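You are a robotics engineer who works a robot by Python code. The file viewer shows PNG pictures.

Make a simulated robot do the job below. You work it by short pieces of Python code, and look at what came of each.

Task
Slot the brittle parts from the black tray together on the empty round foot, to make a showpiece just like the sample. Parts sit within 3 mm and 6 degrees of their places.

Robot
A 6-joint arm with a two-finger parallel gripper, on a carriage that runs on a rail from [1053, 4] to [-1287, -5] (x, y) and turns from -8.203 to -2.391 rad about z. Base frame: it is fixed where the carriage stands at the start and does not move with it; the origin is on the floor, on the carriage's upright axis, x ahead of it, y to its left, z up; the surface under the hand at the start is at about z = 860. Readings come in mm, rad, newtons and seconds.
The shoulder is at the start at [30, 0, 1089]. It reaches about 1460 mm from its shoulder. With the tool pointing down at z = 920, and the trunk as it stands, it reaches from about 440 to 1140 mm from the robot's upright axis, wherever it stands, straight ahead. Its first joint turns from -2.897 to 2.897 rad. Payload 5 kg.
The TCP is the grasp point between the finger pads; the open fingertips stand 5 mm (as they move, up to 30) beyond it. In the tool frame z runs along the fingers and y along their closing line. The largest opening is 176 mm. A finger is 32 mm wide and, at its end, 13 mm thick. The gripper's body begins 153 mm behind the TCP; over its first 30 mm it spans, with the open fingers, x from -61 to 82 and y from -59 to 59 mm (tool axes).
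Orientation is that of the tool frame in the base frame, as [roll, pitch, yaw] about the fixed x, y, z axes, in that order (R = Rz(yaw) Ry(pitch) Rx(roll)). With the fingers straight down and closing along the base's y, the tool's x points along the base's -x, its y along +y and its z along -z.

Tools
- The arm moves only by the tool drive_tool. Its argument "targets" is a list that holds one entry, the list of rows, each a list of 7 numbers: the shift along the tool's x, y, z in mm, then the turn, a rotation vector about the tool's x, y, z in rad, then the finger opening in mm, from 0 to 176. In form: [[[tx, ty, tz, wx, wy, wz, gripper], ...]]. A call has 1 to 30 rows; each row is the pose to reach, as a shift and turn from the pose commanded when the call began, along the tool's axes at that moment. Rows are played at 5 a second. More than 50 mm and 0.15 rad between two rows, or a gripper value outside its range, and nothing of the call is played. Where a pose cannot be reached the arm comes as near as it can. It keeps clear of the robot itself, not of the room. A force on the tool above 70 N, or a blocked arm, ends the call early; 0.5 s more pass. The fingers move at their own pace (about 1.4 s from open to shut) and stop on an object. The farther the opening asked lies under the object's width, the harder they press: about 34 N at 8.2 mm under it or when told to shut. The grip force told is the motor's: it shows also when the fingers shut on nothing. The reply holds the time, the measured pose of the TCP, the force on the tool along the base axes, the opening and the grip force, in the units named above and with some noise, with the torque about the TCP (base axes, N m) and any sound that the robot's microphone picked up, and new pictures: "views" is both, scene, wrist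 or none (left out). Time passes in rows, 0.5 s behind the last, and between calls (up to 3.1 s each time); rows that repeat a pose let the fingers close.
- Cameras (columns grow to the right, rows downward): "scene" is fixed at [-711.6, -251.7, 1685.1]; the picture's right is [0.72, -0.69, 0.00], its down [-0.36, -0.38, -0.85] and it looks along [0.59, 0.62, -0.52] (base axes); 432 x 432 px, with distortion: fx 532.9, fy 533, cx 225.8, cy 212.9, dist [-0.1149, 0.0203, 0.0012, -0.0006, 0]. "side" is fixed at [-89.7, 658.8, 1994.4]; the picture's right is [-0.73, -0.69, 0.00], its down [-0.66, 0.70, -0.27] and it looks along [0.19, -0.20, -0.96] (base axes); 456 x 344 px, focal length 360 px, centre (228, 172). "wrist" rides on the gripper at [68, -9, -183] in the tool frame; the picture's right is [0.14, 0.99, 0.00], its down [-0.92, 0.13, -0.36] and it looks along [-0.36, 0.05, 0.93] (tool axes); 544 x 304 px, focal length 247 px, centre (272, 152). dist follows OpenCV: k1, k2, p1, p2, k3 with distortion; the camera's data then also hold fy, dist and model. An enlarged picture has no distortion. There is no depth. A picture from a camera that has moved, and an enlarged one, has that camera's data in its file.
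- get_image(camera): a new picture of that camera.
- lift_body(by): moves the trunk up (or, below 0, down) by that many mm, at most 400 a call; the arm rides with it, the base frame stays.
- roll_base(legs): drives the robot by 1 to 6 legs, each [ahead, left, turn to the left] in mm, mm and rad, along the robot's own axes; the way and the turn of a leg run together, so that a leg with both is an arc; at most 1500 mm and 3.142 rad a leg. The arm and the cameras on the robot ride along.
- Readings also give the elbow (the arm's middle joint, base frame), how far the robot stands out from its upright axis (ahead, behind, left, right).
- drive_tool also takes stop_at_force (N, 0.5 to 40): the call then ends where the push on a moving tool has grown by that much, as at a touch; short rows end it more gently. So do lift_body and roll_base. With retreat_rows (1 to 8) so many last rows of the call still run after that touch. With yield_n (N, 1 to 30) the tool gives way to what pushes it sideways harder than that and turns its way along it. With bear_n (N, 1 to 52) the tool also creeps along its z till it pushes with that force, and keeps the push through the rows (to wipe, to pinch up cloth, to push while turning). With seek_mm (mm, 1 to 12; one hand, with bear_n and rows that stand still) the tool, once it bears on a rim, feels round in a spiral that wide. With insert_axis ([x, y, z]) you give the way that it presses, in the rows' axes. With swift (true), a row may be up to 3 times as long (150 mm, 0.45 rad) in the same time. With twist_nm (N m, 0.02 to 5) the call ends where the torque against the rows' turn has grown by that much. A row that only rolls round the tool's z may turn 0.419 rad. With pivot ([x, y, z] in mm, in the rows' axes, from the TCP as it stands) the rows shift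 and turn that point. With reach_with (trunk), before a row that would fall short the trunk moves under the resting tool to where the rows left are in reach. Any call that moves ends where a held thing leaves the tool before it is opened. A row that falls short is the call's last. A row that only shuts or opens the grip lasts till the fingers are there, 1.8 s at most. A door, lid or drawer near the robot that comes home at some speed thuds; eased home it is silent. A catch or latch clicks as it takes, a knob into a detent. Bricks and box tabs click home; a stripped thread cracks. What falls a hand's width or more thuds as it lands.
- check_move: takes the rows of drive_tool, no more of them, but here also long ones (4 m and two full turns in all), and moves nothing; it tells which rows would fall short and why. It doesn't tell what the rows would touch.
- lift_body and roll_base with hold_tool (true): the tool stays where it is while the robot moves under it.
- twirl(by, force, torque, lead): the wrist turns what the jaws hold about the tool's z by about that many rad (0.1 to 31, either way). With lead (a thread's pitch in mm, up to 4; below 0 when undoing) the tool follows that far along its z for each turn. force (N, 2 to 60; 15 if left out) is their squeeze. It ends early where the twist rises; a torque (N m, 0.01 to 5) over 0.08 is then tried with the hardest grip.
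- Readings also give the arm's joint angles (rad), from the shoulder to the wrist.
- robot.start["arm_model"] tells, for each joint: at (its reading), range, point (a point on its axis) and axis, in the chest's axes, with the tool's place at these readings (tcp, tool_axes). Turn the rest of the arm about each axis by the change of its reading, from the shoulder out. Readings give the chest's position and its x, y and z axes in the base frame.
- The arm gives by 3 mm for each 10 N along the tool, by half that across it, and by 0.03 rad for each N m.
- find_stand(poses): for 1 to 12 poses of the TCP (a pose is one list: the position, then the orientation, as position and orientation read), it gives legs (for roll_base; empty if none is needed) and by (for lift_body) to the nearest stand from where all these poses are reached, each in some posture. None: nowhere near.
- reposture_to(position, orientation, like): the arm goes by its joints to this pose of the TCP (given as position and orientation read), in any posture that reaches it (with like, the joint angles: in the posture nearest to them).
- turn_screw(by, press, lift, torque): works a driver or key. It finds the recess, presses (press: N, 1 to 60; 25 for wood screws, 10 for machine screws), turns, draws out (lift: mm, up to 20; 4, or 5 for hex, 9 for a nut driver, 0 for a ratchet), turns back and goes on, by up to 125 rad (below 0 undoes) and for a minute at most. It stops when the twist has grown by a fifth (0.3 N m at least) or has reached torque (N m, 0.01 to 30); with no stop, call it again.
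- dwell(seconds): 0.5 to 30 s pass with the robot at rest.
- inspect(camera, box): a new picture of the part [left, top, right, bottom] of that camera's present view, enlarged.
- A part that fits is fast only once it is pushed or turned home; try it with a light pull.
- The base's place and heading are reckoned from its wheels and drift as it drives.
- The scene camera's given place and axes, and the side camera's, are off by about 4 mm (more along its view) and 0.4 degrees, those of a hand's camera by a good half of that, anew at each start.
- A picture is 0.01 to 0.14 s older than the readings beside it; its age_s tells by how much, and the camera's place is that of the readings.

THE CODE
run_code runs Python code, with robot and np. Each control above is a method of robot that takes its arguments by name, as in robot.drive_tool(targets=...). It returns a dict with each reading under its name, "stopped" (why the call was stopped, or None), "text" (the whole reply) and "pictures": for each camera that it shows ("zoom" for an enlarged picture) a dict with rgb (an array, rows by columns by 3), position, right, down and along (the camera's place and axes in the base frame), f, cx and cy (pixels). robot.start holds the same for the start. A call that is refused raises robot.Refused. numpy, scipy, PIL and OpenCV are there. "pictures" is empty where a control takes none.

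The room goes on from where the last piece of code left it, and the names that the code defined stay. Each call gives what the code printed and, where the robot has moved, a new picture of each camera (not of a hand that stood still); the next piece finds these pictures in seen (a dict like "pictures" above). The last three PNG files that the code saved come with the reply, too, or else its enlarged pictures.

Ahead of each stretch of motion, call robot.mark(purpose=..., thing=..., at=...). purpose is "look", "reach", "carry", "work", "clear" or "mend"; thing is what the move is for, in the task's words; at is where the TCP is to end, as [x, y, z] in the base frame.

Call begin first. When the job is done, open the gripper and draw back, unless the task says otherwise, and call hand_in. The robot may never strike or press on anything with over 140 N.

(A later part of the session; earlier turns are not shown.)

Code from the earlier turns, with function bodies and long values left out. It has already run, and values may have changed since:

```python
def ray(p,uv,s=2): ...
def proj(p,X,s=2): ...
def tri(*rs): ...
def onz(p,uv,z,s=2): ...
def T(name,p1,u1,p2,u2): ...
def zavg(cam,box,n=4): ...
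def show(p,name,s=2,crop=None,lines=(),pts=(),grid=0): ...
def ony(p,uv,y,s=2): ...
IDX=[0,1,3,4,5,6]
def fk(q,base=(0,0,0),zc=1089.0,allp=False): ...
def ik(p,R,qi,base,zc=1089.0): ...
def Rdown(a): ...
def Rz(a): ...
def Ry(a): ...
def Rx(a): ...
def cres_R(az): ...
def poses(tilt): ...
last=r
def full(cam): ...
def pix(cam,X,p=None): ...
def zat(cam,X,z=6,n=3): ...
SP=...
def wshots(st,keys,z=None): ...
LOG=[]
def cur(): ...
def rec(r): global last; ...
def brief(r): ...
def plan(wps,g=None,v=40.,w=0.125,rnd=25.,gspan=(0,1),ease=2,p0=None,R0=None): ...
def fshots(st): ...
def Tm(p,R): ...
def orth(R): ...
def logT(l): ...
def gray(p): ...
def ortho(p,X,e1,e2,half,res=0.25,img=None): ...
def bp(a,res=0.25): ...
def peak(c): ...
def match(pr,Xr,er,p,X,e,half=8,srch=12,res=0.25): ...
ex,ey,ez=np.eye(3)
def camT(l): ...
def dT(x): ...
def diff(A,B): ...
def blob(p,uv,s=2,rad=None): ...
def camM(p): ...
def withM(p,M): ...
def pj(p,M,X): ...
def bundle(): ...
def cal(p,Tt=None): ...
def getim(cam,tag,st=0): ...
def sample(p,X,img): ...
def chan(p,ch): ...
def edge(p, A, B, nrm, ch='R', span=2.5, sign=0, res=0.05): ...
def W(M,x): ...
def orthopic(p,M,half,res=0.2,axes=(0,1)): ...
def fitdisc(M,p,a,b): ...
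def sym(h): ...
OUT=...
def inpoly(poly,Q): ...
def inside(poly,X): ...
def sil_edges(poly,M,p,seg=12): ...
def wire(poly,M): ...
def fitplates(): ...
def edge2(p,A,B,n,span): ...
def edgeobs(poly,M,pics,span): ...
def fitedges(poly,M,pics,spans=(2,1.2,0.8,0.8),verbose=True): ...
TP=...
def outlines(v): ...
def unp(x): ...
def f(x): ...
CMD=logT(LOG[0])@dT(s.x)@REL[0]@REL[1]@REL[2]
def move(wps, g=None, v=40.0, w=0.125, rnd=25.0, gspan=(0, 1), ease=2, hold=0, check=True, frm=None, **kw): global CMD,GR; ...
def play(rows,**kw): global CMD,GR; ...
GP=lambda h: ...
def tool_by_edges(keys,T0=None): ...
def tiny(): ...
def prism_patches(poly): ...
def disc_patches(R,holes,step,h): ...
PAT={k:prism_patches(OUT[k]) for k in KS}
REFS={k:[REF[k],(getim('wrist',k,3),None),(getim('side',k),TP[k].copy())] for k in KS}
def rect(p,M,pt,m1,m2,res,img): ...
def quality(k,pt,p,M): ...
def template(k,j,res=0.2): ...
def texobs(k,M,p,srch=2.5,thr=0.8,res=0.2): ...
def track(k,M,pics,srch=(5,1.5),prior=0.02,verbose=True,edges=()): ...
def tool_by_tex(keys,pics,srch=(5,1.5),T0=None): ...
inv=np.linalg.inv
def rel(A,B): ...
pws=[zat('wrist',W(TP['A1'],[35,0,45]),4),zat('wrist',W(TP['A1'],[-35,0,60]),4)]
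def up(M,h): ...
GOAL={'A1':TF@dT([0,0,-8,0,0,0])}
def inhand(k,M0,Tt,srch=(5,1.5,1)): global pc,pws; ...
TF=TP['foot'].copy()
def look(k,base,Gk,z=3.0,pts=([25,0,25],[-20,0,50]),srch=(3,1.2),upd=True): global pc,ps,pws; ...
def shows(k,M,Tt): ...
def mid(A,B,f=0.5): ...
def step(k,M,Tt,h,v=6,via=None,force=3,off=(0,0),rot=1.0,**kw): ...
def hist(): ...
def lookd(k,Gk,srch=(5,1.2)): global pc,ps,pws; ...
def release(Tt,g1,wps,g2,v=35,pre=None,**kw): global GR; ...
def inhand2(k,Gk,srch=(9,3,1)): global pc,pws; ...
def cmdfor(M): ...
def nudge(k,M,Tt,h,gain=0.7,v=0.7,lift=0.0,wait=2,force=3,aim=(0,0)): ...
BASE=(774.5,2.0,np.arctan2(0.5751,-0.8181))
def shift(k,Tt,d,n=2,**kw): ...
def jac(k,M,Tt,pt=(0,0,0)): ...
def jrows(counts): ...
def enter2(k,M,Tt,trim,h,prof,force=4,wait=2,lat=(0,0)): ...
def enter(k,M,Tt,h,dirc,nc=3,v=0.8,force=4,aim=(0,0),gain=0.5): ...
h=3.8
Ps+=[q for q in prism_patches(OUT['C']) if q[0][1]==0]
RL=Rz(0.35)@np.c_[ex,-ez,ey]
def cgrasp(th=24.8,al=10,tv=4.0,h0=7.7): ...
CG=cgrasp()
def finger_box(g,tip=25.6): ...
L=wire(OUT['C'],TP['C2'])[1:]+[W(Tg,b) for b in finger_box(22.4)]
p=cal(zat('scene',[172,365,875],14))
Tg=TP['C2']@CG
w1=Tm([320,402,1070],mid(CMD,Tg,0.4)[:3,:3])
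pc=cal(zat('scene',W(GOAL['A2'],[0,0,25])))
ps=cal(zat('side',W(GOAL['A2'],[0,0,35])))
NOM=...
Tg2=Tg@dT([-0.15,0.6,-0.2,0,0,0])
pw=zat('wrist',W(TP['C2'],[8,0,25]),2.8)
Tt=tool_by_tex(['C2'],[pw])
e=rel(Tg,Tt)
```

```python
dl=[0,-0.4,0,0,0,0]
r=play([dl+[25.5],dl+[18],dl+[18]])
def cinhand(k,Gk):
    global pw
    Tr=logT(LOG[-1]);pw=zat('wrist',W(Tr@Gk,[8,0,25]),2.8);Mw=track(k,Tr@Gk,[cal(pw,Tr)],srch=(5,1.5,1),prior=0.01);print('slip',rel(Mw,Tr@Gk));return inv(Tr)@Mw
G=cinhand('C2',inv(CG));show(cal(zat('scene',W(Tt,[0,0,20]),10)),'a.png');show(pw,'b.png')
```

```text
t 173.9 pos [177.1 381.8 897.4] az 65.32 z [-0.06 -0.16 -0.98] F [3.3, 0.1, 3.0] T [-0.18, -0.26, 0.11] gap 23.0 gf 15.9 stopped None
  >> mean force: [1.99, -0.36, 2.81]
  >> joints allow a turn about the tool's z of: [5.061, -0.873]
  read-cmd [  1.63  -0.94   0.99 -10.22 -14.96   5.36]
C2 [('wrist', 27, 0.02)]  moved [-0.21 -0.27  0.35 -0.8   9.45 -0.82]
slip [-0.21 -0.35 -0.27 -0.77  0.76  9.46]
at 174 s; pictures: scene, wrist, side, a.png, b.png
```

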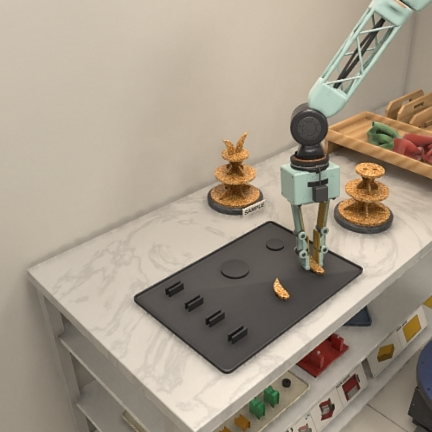

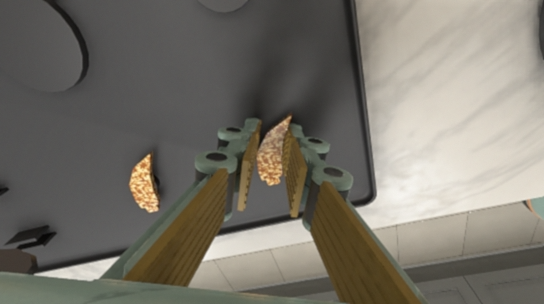

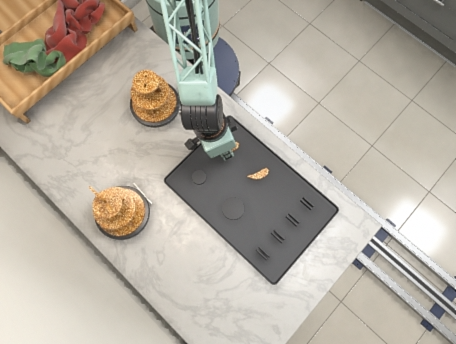

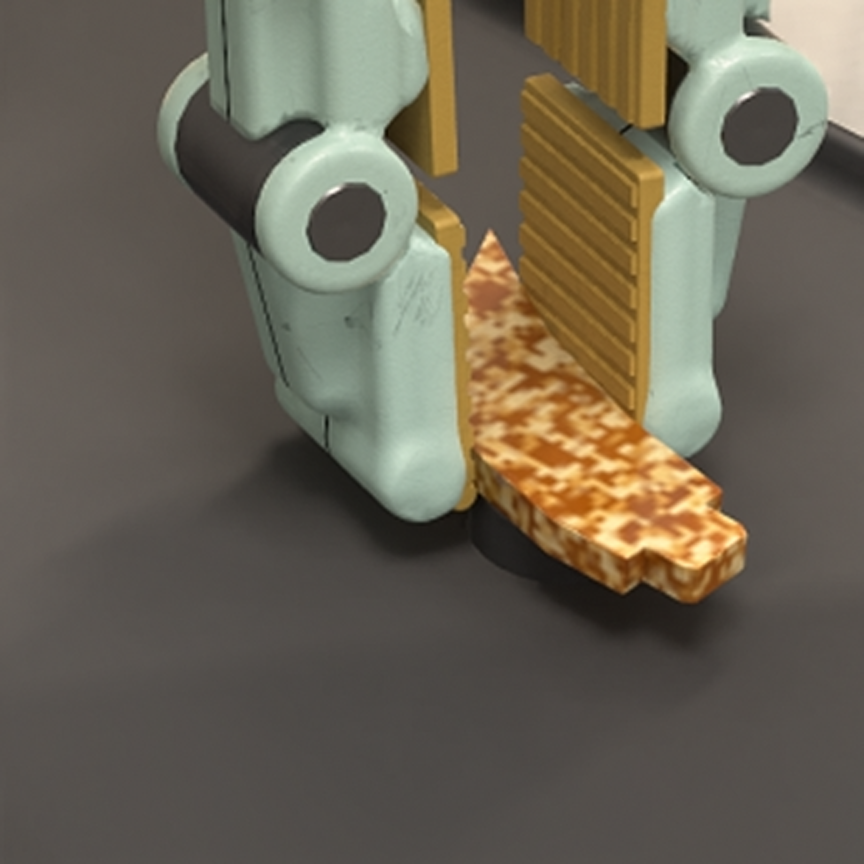

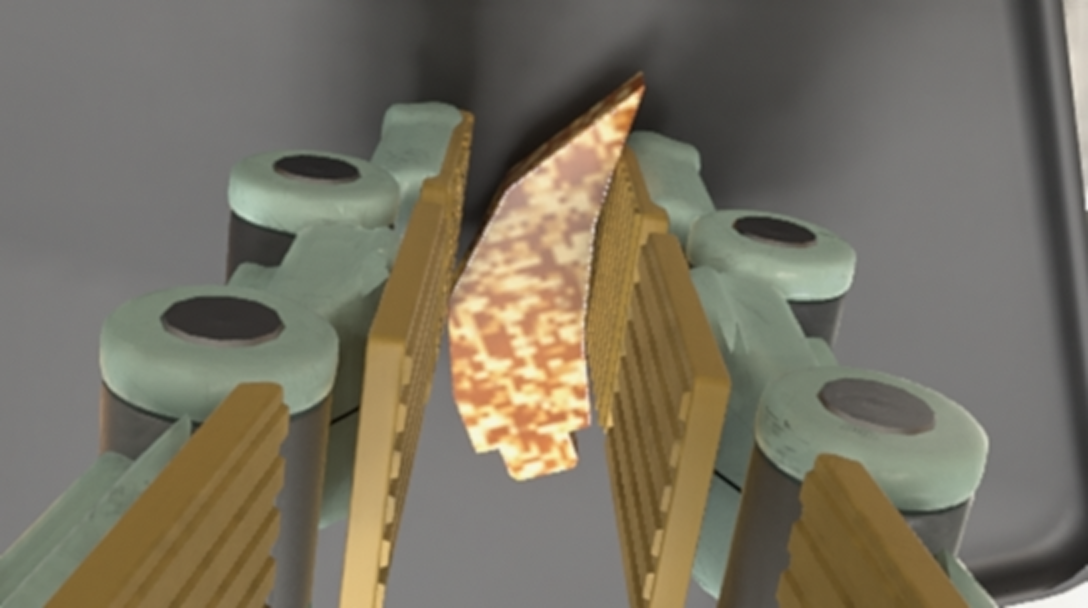

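```python
GOAL['C2']=TP['D2']@dT([0,-13.5,0,0,0,-np.pi/2]);Tgoal=GOAL['C2']@inv(G)
robot.mark(purpose='carry',thing='first brittle crescent, upright into the small disc',at=list(Tgoal[:3,3]))
r=move([up(CMD,14)],v=3,ease=2,stop_at_force=8)
G=cinhand('C2',G);show(cal(zat('scene',W(CMD,[0,0,20]),10)),'a.png');show(pw,'b.png')
```

```text
t 175.8 pos [175.7 380.6 910.5] az 65.15 z [-0.07 -0.16 -0.99] F [0.5, -1.2, 0.4] T [0.01, -0.01, -0.02] gap 23.0 gf 15.8 stopped None
  >> joints allow a turn about the tool's z of: [4.887, -0.873]
  read-cmd [ 0.23 -2.14  0.09 -6.03 -8.22  0.99]
C2 [('wrist', 27, 0.03)]  moved [ 0.11  0.34  0.46  3.69 -0.73 -0.07]
slip [ 0.11 -0.46  0.34  3.69  0.07 -0.73]
at 176 s; pictures: scene, wrist, side, a.png, b.png
```

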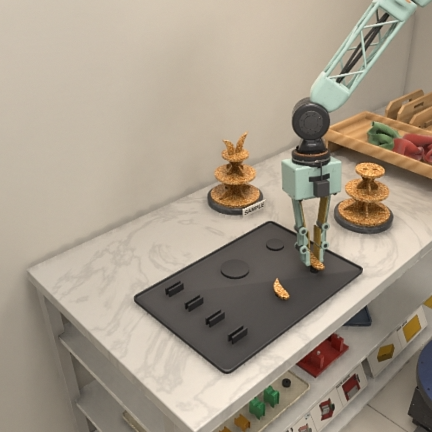

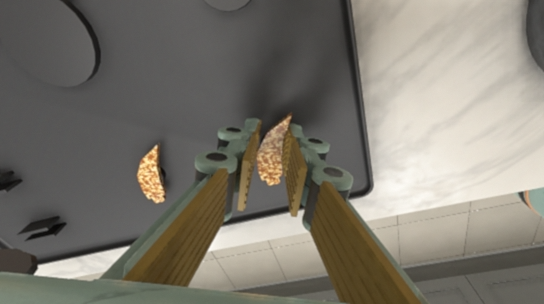

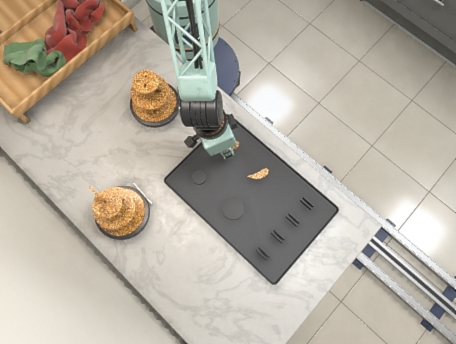

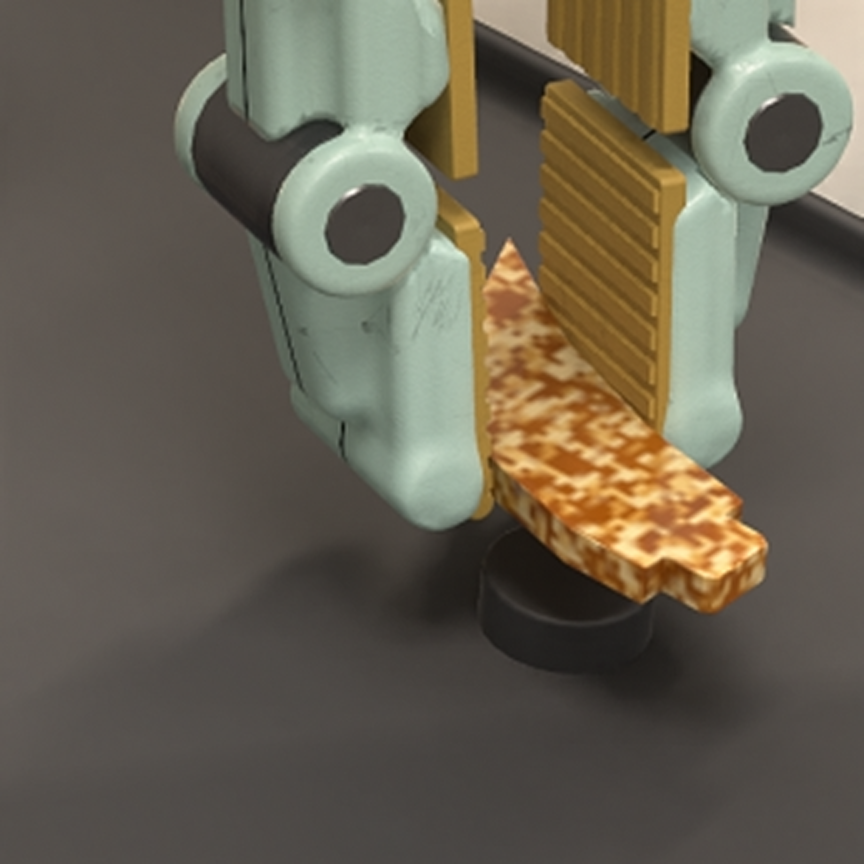

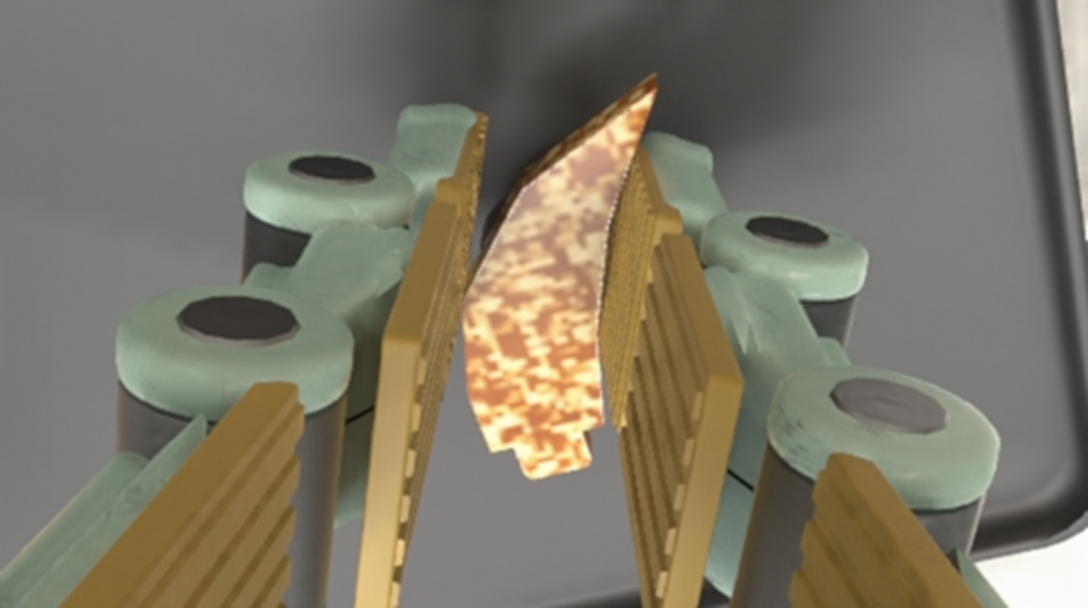

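```python
Tgoal=GOAL['C2']@inv(G)
def preview(wps,F0=None,**kw):
    F0=CMD if F0 is None else F0
    rows=plan([(M[:3,3],M[:3,:3]) for M in wps],p0=F0[:3,3],R0=F0[:3,:3],**kw);q=np.array(last['joint angles'])
    for row in rows:
        X=F0@dT(np.array(row[:6]));q,e,m=ik(X[:3,3],X[:3,:3],q,BASE);pts=fk(q,BASE,allp=True)[2]
        print(X[:3,3].round(0),'wrist',pts[4].round(0),'elbow',pts[2].round(0),q[IDX],round(m,2),round(e,1))
wps=[Tm([195,375,985],mid(CMD,Tgoal,0.08)[:3,:3]),Tm([400,335,1108],mid(CMD,Tgoal,0.9)[:3,:3]),up(Tgoal,48),up(Tgoal,22)]
preview(wps,v=30,w=0.125,rnd=35,ease=4);c=move(wps,v=30,rnd=35,ease=4,hold=1,check='only')
```

```text
[177. 382. 916.] wrist [ 200.  430. 1245.] elbow [ 439.  252. 1612.] [ 0.03  0.57  1.99  0.27  0.63 -2.  ] 0.58 0.0
[180. 381. 928.] wrist [ 201.  423. 1257.] elbow [ 446.  243. 1619.] [ 0.02  0.55  1.99  0.23  0.64 -1.95] 0.58 0.0
[184. 379. 945.] wrist [ 202.  412. 1276.] elbow [ 456.  230. 1630.] [ 0.01  0.52  2.    0.18  0.65 -1.88] 0.57 0.0
[191. 377. 967.] wrist [ 204.  397. 1299.] elbow [ 469.  213. 1644.] [-0.01  0.48  2.    0.12  0.66 -1.8 ] 0.56 0.0
[203. 374. 988.] wrist [ 206.  371. 1321.] elbow [ 484.  191. 1658.] [-0.04  0.44  2.02 -0.    0.67 -1.64] 0.54 0.0
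[ 220.  370. 1000.] wrist [ 207.  333. 1331.] elbow [ 493.  168. 1669.] [-0.09  0.4   2.06 -0.19  0.67 -1.4 ] 0.51 0.0
[ 238.  367. 1011.] wrist [ 207.  296. 1335.] elbow [ 498.  147. 1676.] [-0.14  0.38  2.09 -0.37  0.69 -1.15] 0.47 0.0
[ 256.  363. 1022.] wrist [ 206.  260. 1334.] elbow [ 501.  130. 1680.] [-0.2   0.36  2.12 -0.53  0.74 -0.93] 0.44 0.0
[ 274.  360. 1032.] wrist [ 205.  227. 1330.] elbow [ 499.  115. 1682.] [-0.25  0.36  2.15 -0.66  0.81 -0.74] 0.41 0.0
[ 292.  356. 1043.] wrist [ 202.  197. 1322.] elbow [ 494.  103. 1682.] [-0.3   0.36  2.17 -0.76  0.9  -0.58] 0.39 0.0
[ 310.  353. 1054.] wrist [ 200.  170. 1310.] elbow [ 485.   92. 1679.] [-0.34  0.37  2.2  -0.83  0.99 -0.43] 0.37 0.0
[ 328.  349. 1065.] wrist [ 198.  147. 1295.] elbow [ 472.   83. 1675.] [-0.39  0.38  2.21 -0.88  1.09 -0.31] 0.35 0.0
[ 346.  346. 1076.] wrist [ 196.  127. 1277.] elbow [ 457.   76. 1668.] [-0.42  0.41  2.23 -0.91  1.18 -0.2 ] 0.33 0.0
[ 364.  342. 1086.] wrist [ 195.  111. 1257.] elbow [ 440.   71. 1659.] [-0.45  0.44  2.25 -0.93  1.28 -0.1 ] 0.32 0.0
[ 382.  339. 1097.] wrist [ 195.  100. 1235.] elbow [ 420.   67. 1649.] [-0.47  0.47  2.27 -0.94  1.37 -0.  ] 0.3 0.0
[ 401.  340. 1105.] wrist [ 197.   98. 1209.] elbow [ 399.   69. 1635.] [-0.47  0.51  2.29 -0.95  1.45  0.09] 0.28 0.0
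[ 424.  353. 1108.] wrist [ 213.  110. 1195.] elbow [ 394.   80. 1631.] [-0.44  0.52  2.32 -0.98  1.47  0.14] 0.25 0.0
[ 447.  370. 1108.] wrist [ 230.  129. 1179.] elbow [ 387.   96. 1624.] [-0.41  0.54  2.35 -1.01  1.48  0.2 ] 0.21 0.0
[ 464.  383. 1105.] wrist [ 241.  142. 1164.] elbow [ 377.  110. 1615.] [-0.38  0.56  2.38 -1.04  1.5   0.25] 0.19 0.0
[ 471.  389. 1097.] wrist [ 247.  149. 1150.] elbow [ 367.  118. 1606.] [-0.36  0.58  2.39 -1.05  1.49  0.29] 0.18 0.0
[ 473.  390. 1087.] wrist [ 249.  150. 1141.] elbow [ 359.  121. 1600.] [-0.36  0.6   2.39 -1.06  1.48  0.31] 0.17 0.0
[ 474.  391. 1082.] wrist [ 250.  151. 1136.] elbow [ 354.  123. 1596.] [-0.36  0.61  2.4  -1.06  1.47  0.32] 0.17 0.0
check: 23 every row is in reach
at 176 s; pictures: scene, wrist, side
```

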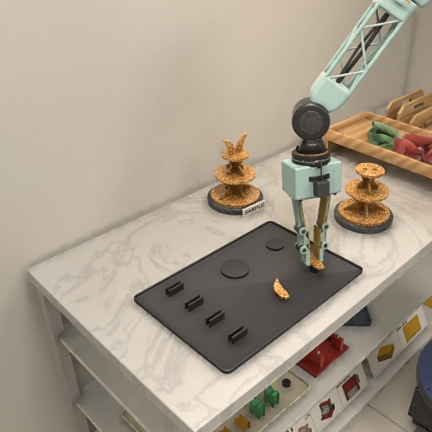

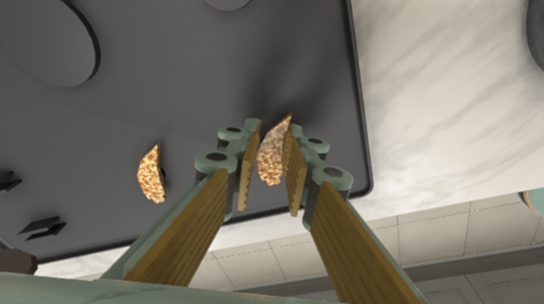

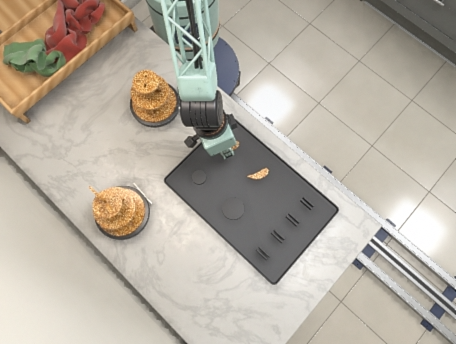

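```python
r=move(wps,v=30,rnd=35,ease=4,hold=1)
def lookc(k,srch=(4,1.2)):
    global pws,pc,ps,G
    Tr=logT(LOG[-1]);G=cinhand(k,G)
    pc=cal(zat('scene',W(GOAL[k],[0,0,0])));ps=cal(zat('side',W(GOAL[k],[0,0,0])))
    TP['D2']=track('D2',TP['D2'],[pc,ps],srch=(2,1),prior=0.1)
    pws=[pw,zat('wrist',W(TP['D2'],[0,0,0]),2.5)]
    Tt=tool_by_tex(['D2','D1'],pws,srch=(6,2,1))
    M=track(k,Tt@G,[pc,ps]+[cal(p,Tt) for p in pws],srch=srch,prior=0.03)
    print('part in goal',rel(M,GOAL[k]),' by hand camera',rel(Tt@G,GOAL[k]),'\n tab',W(inv(GOAL[k])@M,[0,0,-7.5]),W(inv(GOAL[k])@Tt@G,[0,0,-7.5]))
    return Tt,M
Tt,M=lookc('C2');hist()
L=wire(OUT['C'],M);show(cal(pws[1],Tt),'a.png',lines=L[1:]);show(pc,'b.png',lines=L);show(ps,'c.png',lines=L)
```

```text
t 180.7 pos [ 475.1  389.9 1081.9] az -23.20 z [ 0.67  0.72 -0.16] F [-0.4, -0.7, -0.3] T [0.0, -0.02, 0.0] gap 23.0 gf 15.8 stopped None
  >> joints allow a turn about the tool's z of: [2.618, -3.316]
  read-cmd [ 1.02 -0.84 -0.38 -6.3  -3.22  7.19]
C2 [('wrist', 26, 0.05)]  moved [ 0.4   0.6  -0.63 -6.55  3.63  2.04]
slip [-0.16  0.71 -0.62 -7.13 -2.25  2.08]
D2 [('scene', 47, 0.04), ('side', 56, 0.04)]  moved [ 0.09 -0.03 -0.11 -0.1  -0.09  0.09]
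tool 42 0.016 seen-read [ 1.01  1.04  1.1   0.54  0.7  -3.74]
C2 [('scene', 4, 0.1), ('wrist', 26, 0.04), ('wrist', 24, 0.06)]  moved [-0.09 -0.14  0.13  1.75 -2.18  0.9 ]
part in goal [ 1.29  2.04 22.12 -6.46 -8.41  6.39]  by hand camera [ 1.25  2.19 21.99 -9.25 -8.18  5.5 ] 
 tab [ 1.35  1.99 14.62] [ 1.31  2.12 14.5 ]
seen-cmd [ 2.03  0.21  0.72 -5.77 -2.51  3.45] [-0.36, 0.606, 0.0, 2.4, -1.061, 1.471, 0.312]
at 181 s; pictures: scene, wrist, side, a.png, b.png, c.png
```

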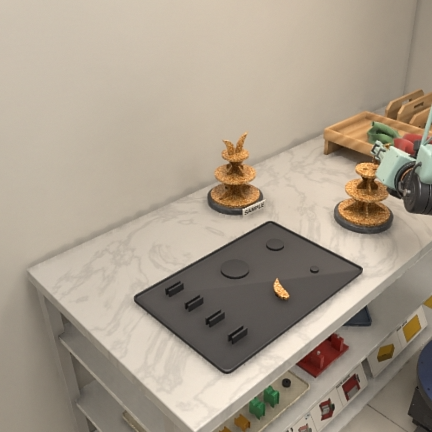

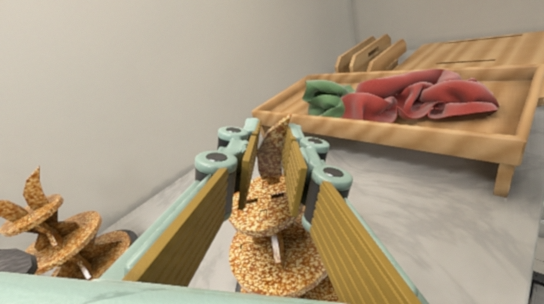

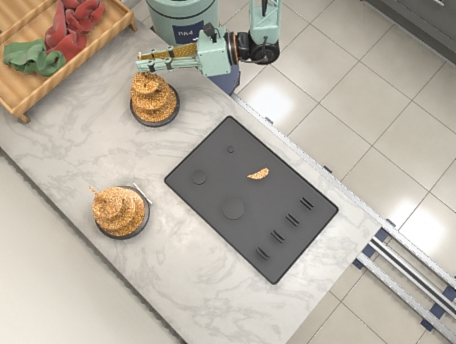

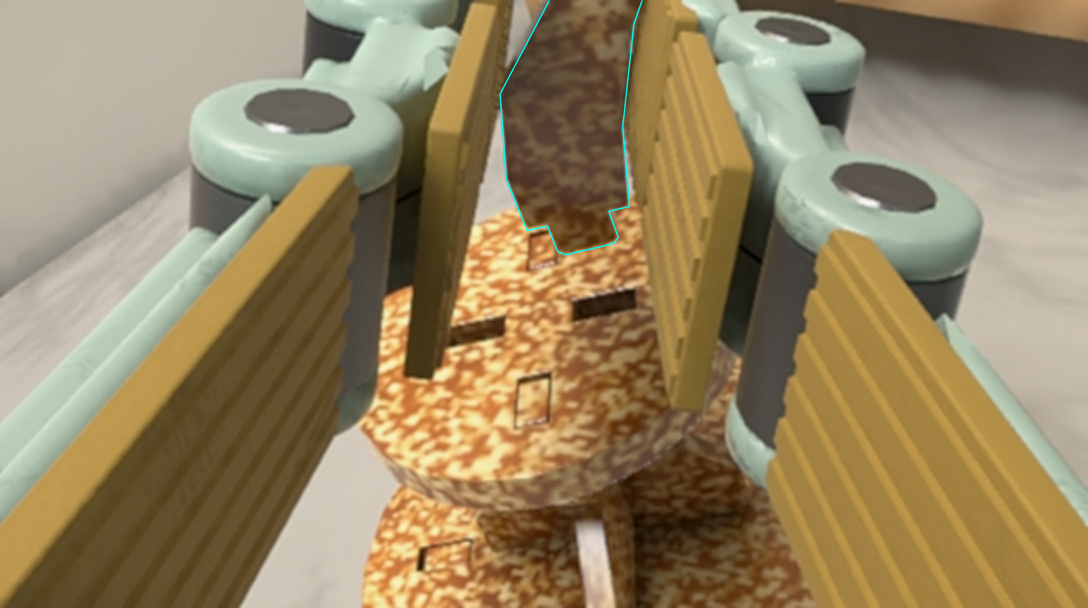

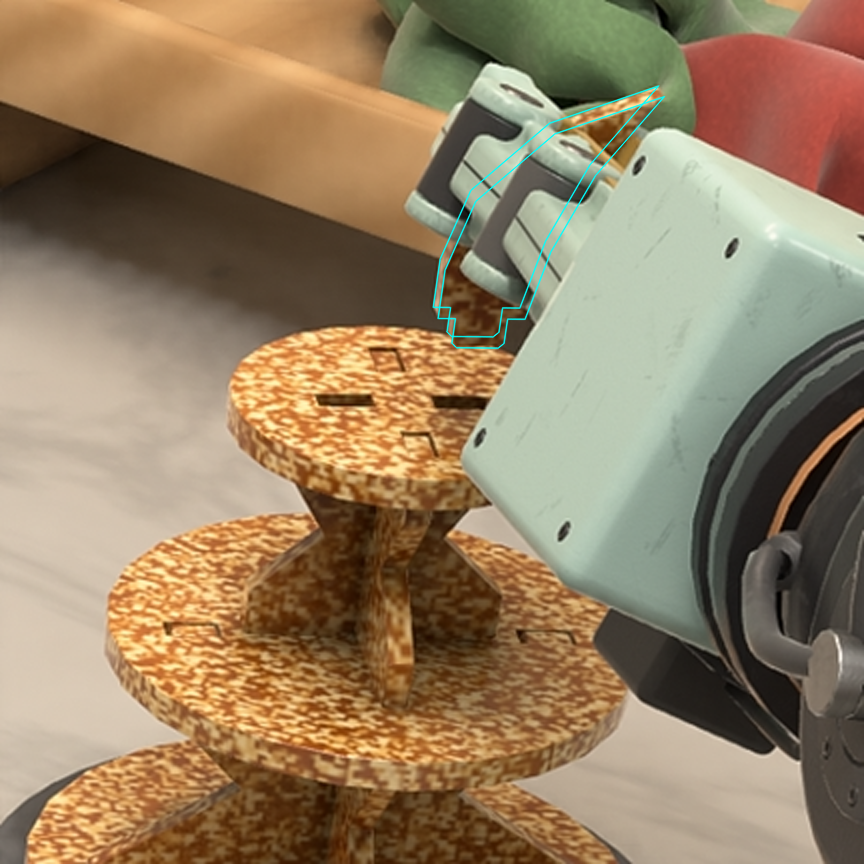

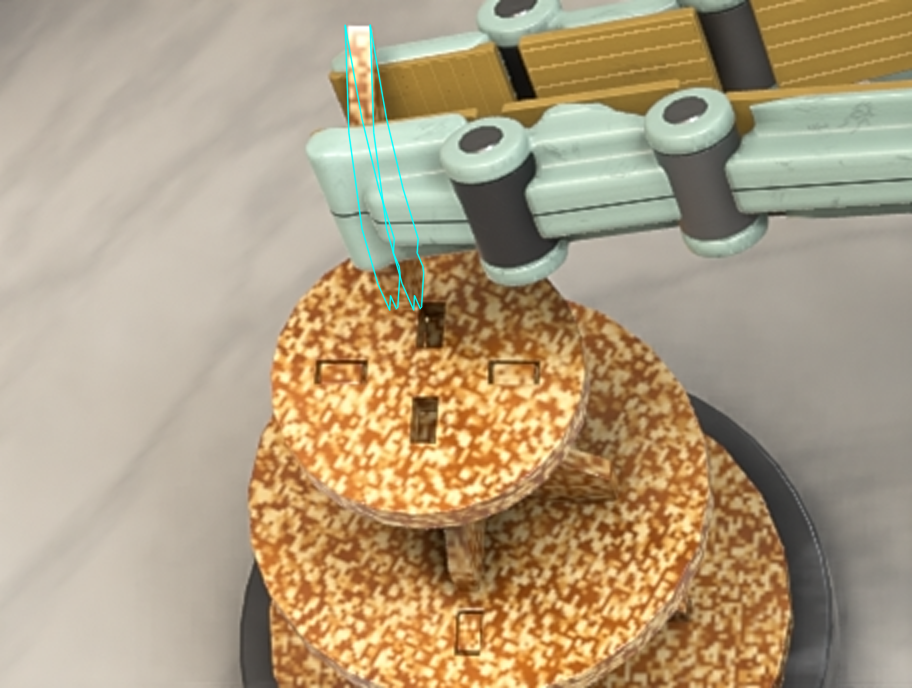

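```python
r=step('C2',M,Tt,9.6,v=3,via=16,rot=0.7,off=(0.3,0.3),hold=2)
Tt,M=lookc('C2');hist();print(jac('C2',M,Tt,(0,0,-7.5)))
def zshow(k,M,Tt,lines=True):
    L=wire(OUT['C'],M) if lines else []
    show(cal(zat('wrist',W(GOAL[k],[0,0,3]),9),Tt),'a.png',lines=L[1:]);show(cal(zat('scene',W(GOAL[k],[0,0,15]),12)),'b.png',lines=L);show(cal(zat('side',W(GOAL[k],[8,0,22]),12)),'c.png',lines=L)
zshow('C2',M,Tt)
```

```text
t 182.5 pos [ 474.8  391.2 1071.4] az -23.89 z [ 0.68  0.72 -0.16] F [0.2, 0.3, -0.4] T [0.0, -0.02, 0.01] gap 23.0 gf 16.2 stopped None
  >> mean force: [-0.34, -0.64, -0.61]
  >> joints allow a turn about the tool's z of: [2.618, -3.316]
  read-cmd [  2.77   1.12   1.79 -13.3   -2.96  -0.32]
C2 [('wrist', 24, 0.06)]  moved [ -0.08  -0.23   0.12  -3.53   1.09 -14.26]
slip [  0.12  -0.22   0.11  -3.31  -1.69 -14.25]
D2 [('scene', 35, 0.05), ('side', 48, 0.04)]  moved [-0.    0.    0.01 -0.11 -0.66  0.05]
tool 26 0.029 seen-read [0.53 0.06 0.79 1.85 1.98 4.08]
C2 [('scene', 2, 0.06), ('side', 1, 0.36), ('wrist', 24, 0.05), ('wrist', 24, 0.07)]  moved [ 0.04  0.16 -0.1   1.4   0.2   9.07]
part in goal [  0.48   1.8   11.22 -12.16  -6.07  -3.84]  by hand camera [  0.57   1.66  11.32 -12.99  -7.17 -12.92] 
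 tab [0.53 1.71 3.72] [0.62 1.56 3.82]
seen-cmd [  3.29   1.18   2.58 -11.45  -1.01   3.76] [-0.356, 0.628, 0.0, 2.395, -1.056, 1.464, 0.328]
[[ 0.16  1.1   0.   -0.01  0.02 -2.34]
 [ 0.13  0.08 -0.84  1.25 -1.98 -0.02]
 [ 1.12  0.71  0.13  1.25 -1.98 -0.02]
 [ 0.82  0.05 -0.09 -0.25 -0.13 -2.32]
 [ 0.07  0.24  0.81  2.32  0.11 -0.25]
 [-0.1  -0.    0.02 -0.15  2.31 -0.37]]
at 183 s; pictures: scene, wrist, side, a.png, b.png, c.png
```

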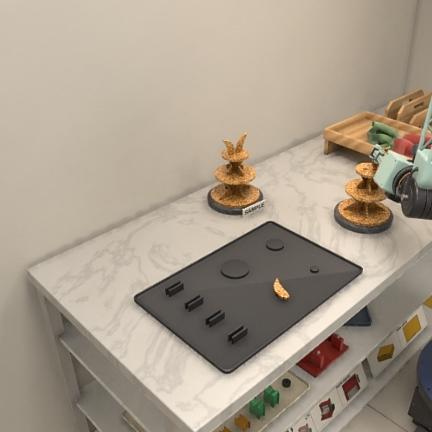

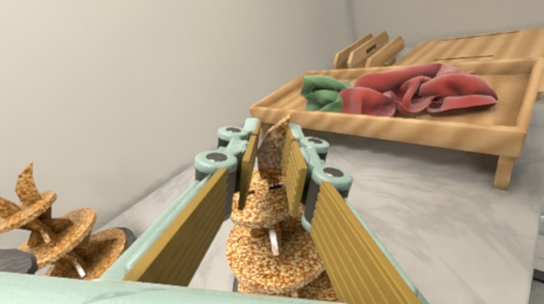

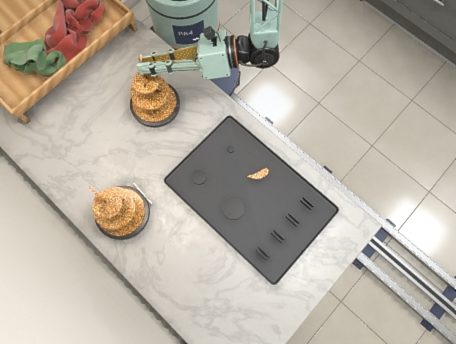

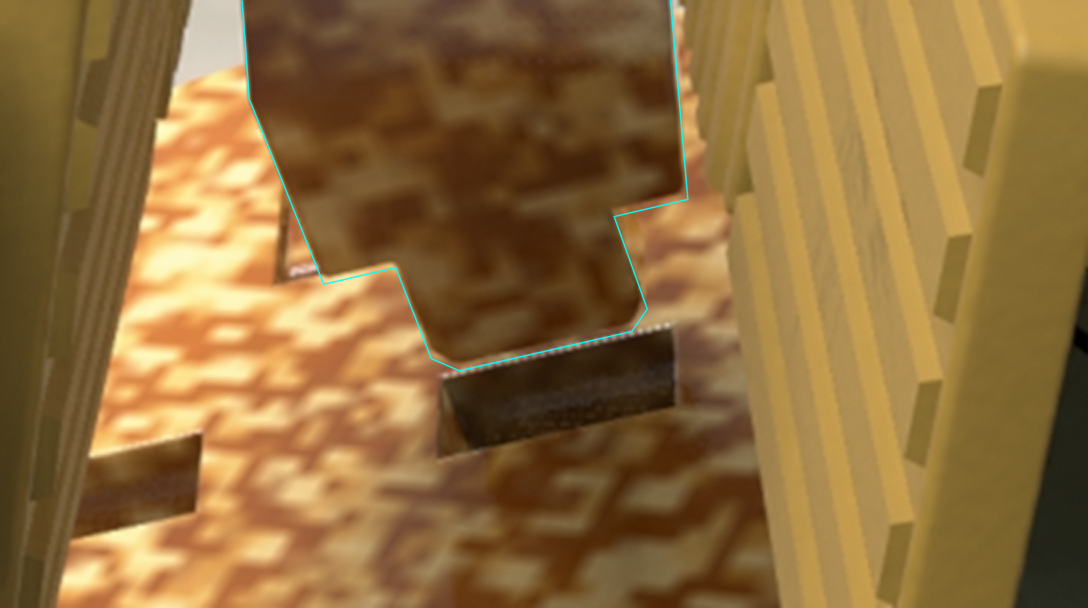

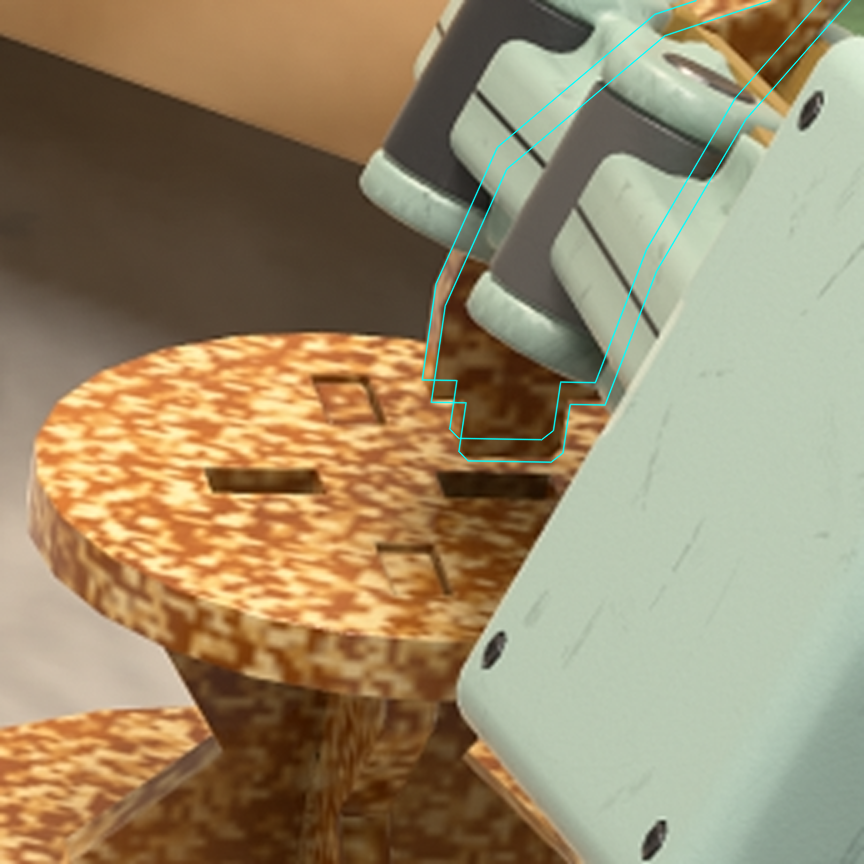

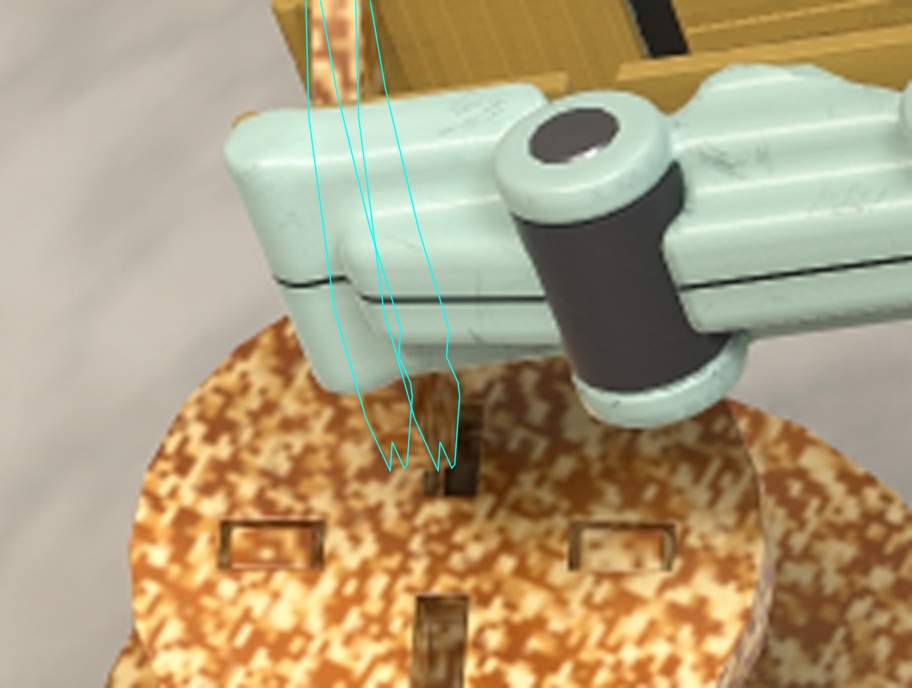

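```python
r=play(jrows([[-1.0,1.0,-0.5,0,-0.5,0]]+[[-1.0,1.8,-0.5,0,-0.7,0]]*2),stop_at_force=3)
Tt,M=lookc('C2');hist();zshow('C2',M,Tt)
```

```text
t 183.3 pos [ 472.5  388.  1068.7] az -23.95 z [ 0.68  0.72 -0.16] F [-0.6, 0.3, 0.0] T [0.0, -0.01, 0.02] gap 23.0 gf 16.4 stopped None
  >> joints allow a turn about the tool's z of: [2.618, -3.316]
  read-cmd [  1.95  -1.57   1.22 -11.37  -1.14  -3.82]
C2 [('wrist', 24, 0.06)]  moved [ 0.03  0.08 -0.    2.83 -0.91  4.66]
slip [-0.04  0.07 -0.    2.61  1.43  4.65]
D2 [('scene', 36, 0.05), ('side', 46, 0.04)]  moved [-0.   -0.    0.   -0.15 -0.14 -0.15]
tool 18 0.024 seen-read [1.19 2.6  0.66 1.43 0.97 4.3 ]
C2 [('scene', 2, 0.13), ('side', 1, 0.57), ('wrist', 24, 0.06), ('wrist', 23, 0.06)]  moved [-0.11 -0.13  0.14  2.27 -1.85  2.82]
part in goal [-0.04 -0.05  8.62 -7.02 -6.34 -6.24]  by hand camera [-0.06  0.11  8.48 -9.93 -6.72 -9.05] 
 tab [ 0.01 -0.1   1.12] [-0.01  0.04  0.98]
seen-cmd [ 3.14  1.03  1.88 -9.94 -0.19  0.48] [-0.358, 0.635, 0.0, 2.393, -1.054, 1.463, 0.332]
at 183 s; pictures: scene, wrist, side, a.png, b.png, c.png
```

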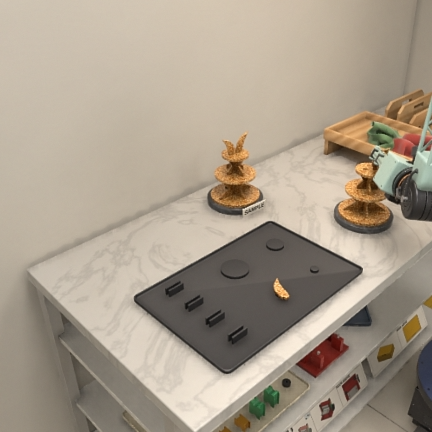

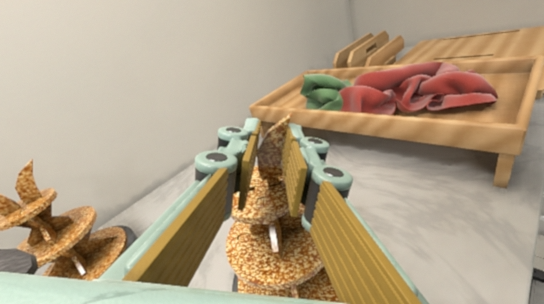

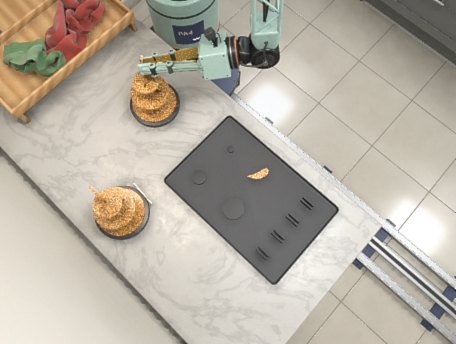

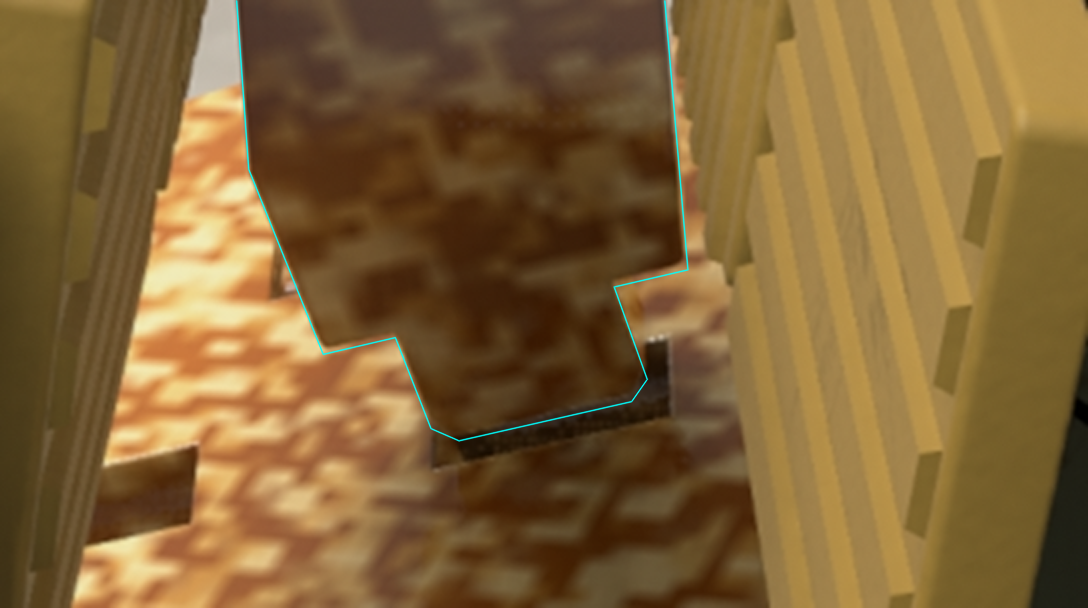

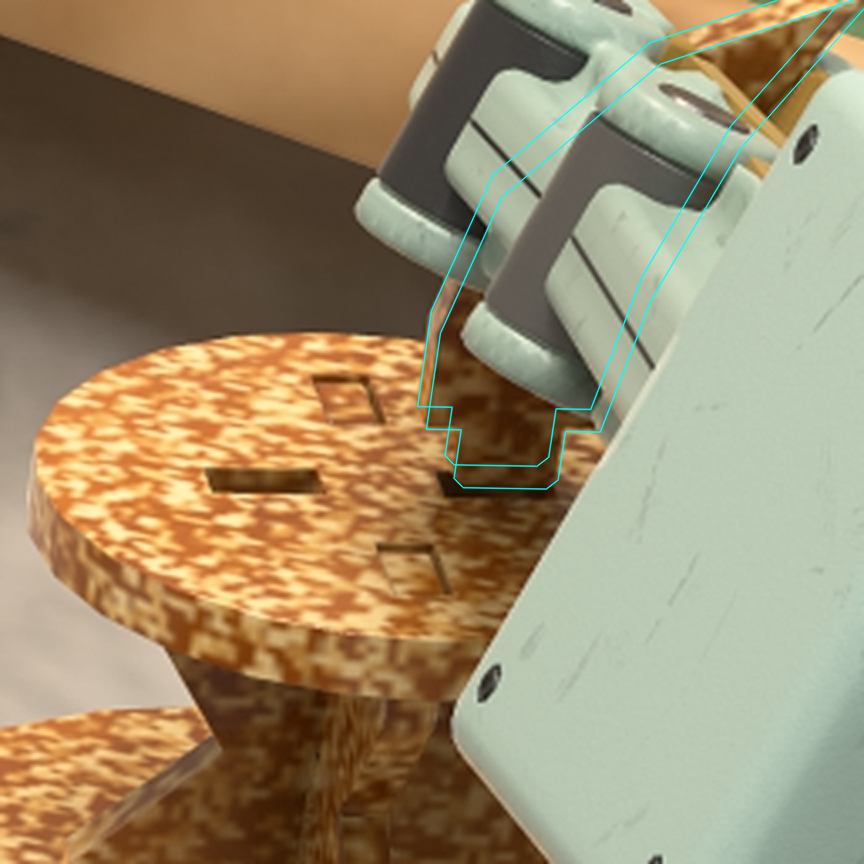

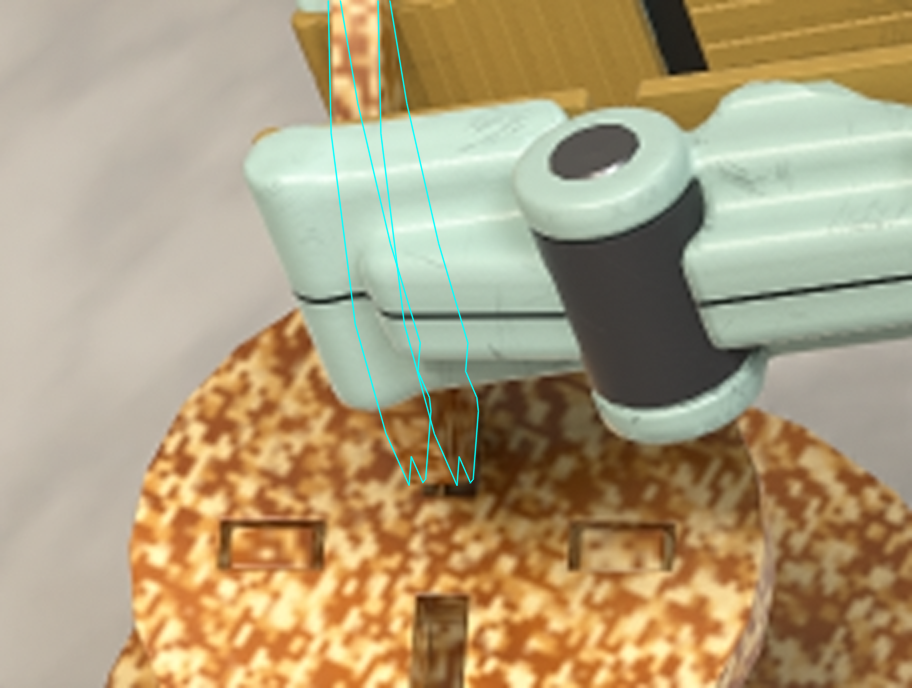

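```python
r=enter('C2',M,Tt,0.8,[0,1,0,0,0,0],nc=3,force=3.5,gain=0.5)
Tt,M=lookc('C2');hist();zshow('C2',M,Tt,False)
```

```text
t 186.1 pos [ 472.1  389.1 1060.2] az -24.87 z [ 0.68  0.72 -0.15] F [0.4, 0.1, 0.5] T [0.02, -0.01, 0.02] gap 23.0 gf 16.2 stopped None
  >> joints allow a turn about the tool's z of: [2.618, -3.316]
  read-cmd [ 1.53 -0.55  0.54 -4.93 -7.34 -2.83]
C2 [('wrist', 20, 0.06)]  moved [ 0.03  0.06 -0.06 -0.22 -0.21  1.52]
slip [-0.02  0.06 -0.06  0.02 -0.31  1.52]
D2 [('scene', 37, 0.05), ('side', 41, 0.04)]  moved [ 0.   -0.02 -0.    0.19 -0.01 -3.84]
tool 14 0.029 seen-read [ 0.91  1.24  1.48 -1.37  1.82  0.01]
C2 [('wrist', 20, 0.06), ('wrist', 20, 0.06)]  moved [ 0.03  0.02 -0.   -0.01 -0.01 -3.18]
part in goal [ -0.24  -0.17   0.85  -3.54  -7.98 -14.  ]  by hand camera [ -0.25  -0.2    0.85  -3.53  -7.98 -10.82] 
 tab [-0.18 -0.2  -6.65] [-0.19 -0.23 -6.65]
seen-cmd [ 2.44  0.69  2.02 -6.3  -5.52 -2.81] [-0.36, 0.654, 0.0, 2.393, -1.056, 1.461, 0.349]
at 186 s; pictures: scene, wrist, side, a.png, b.png, c.png
```

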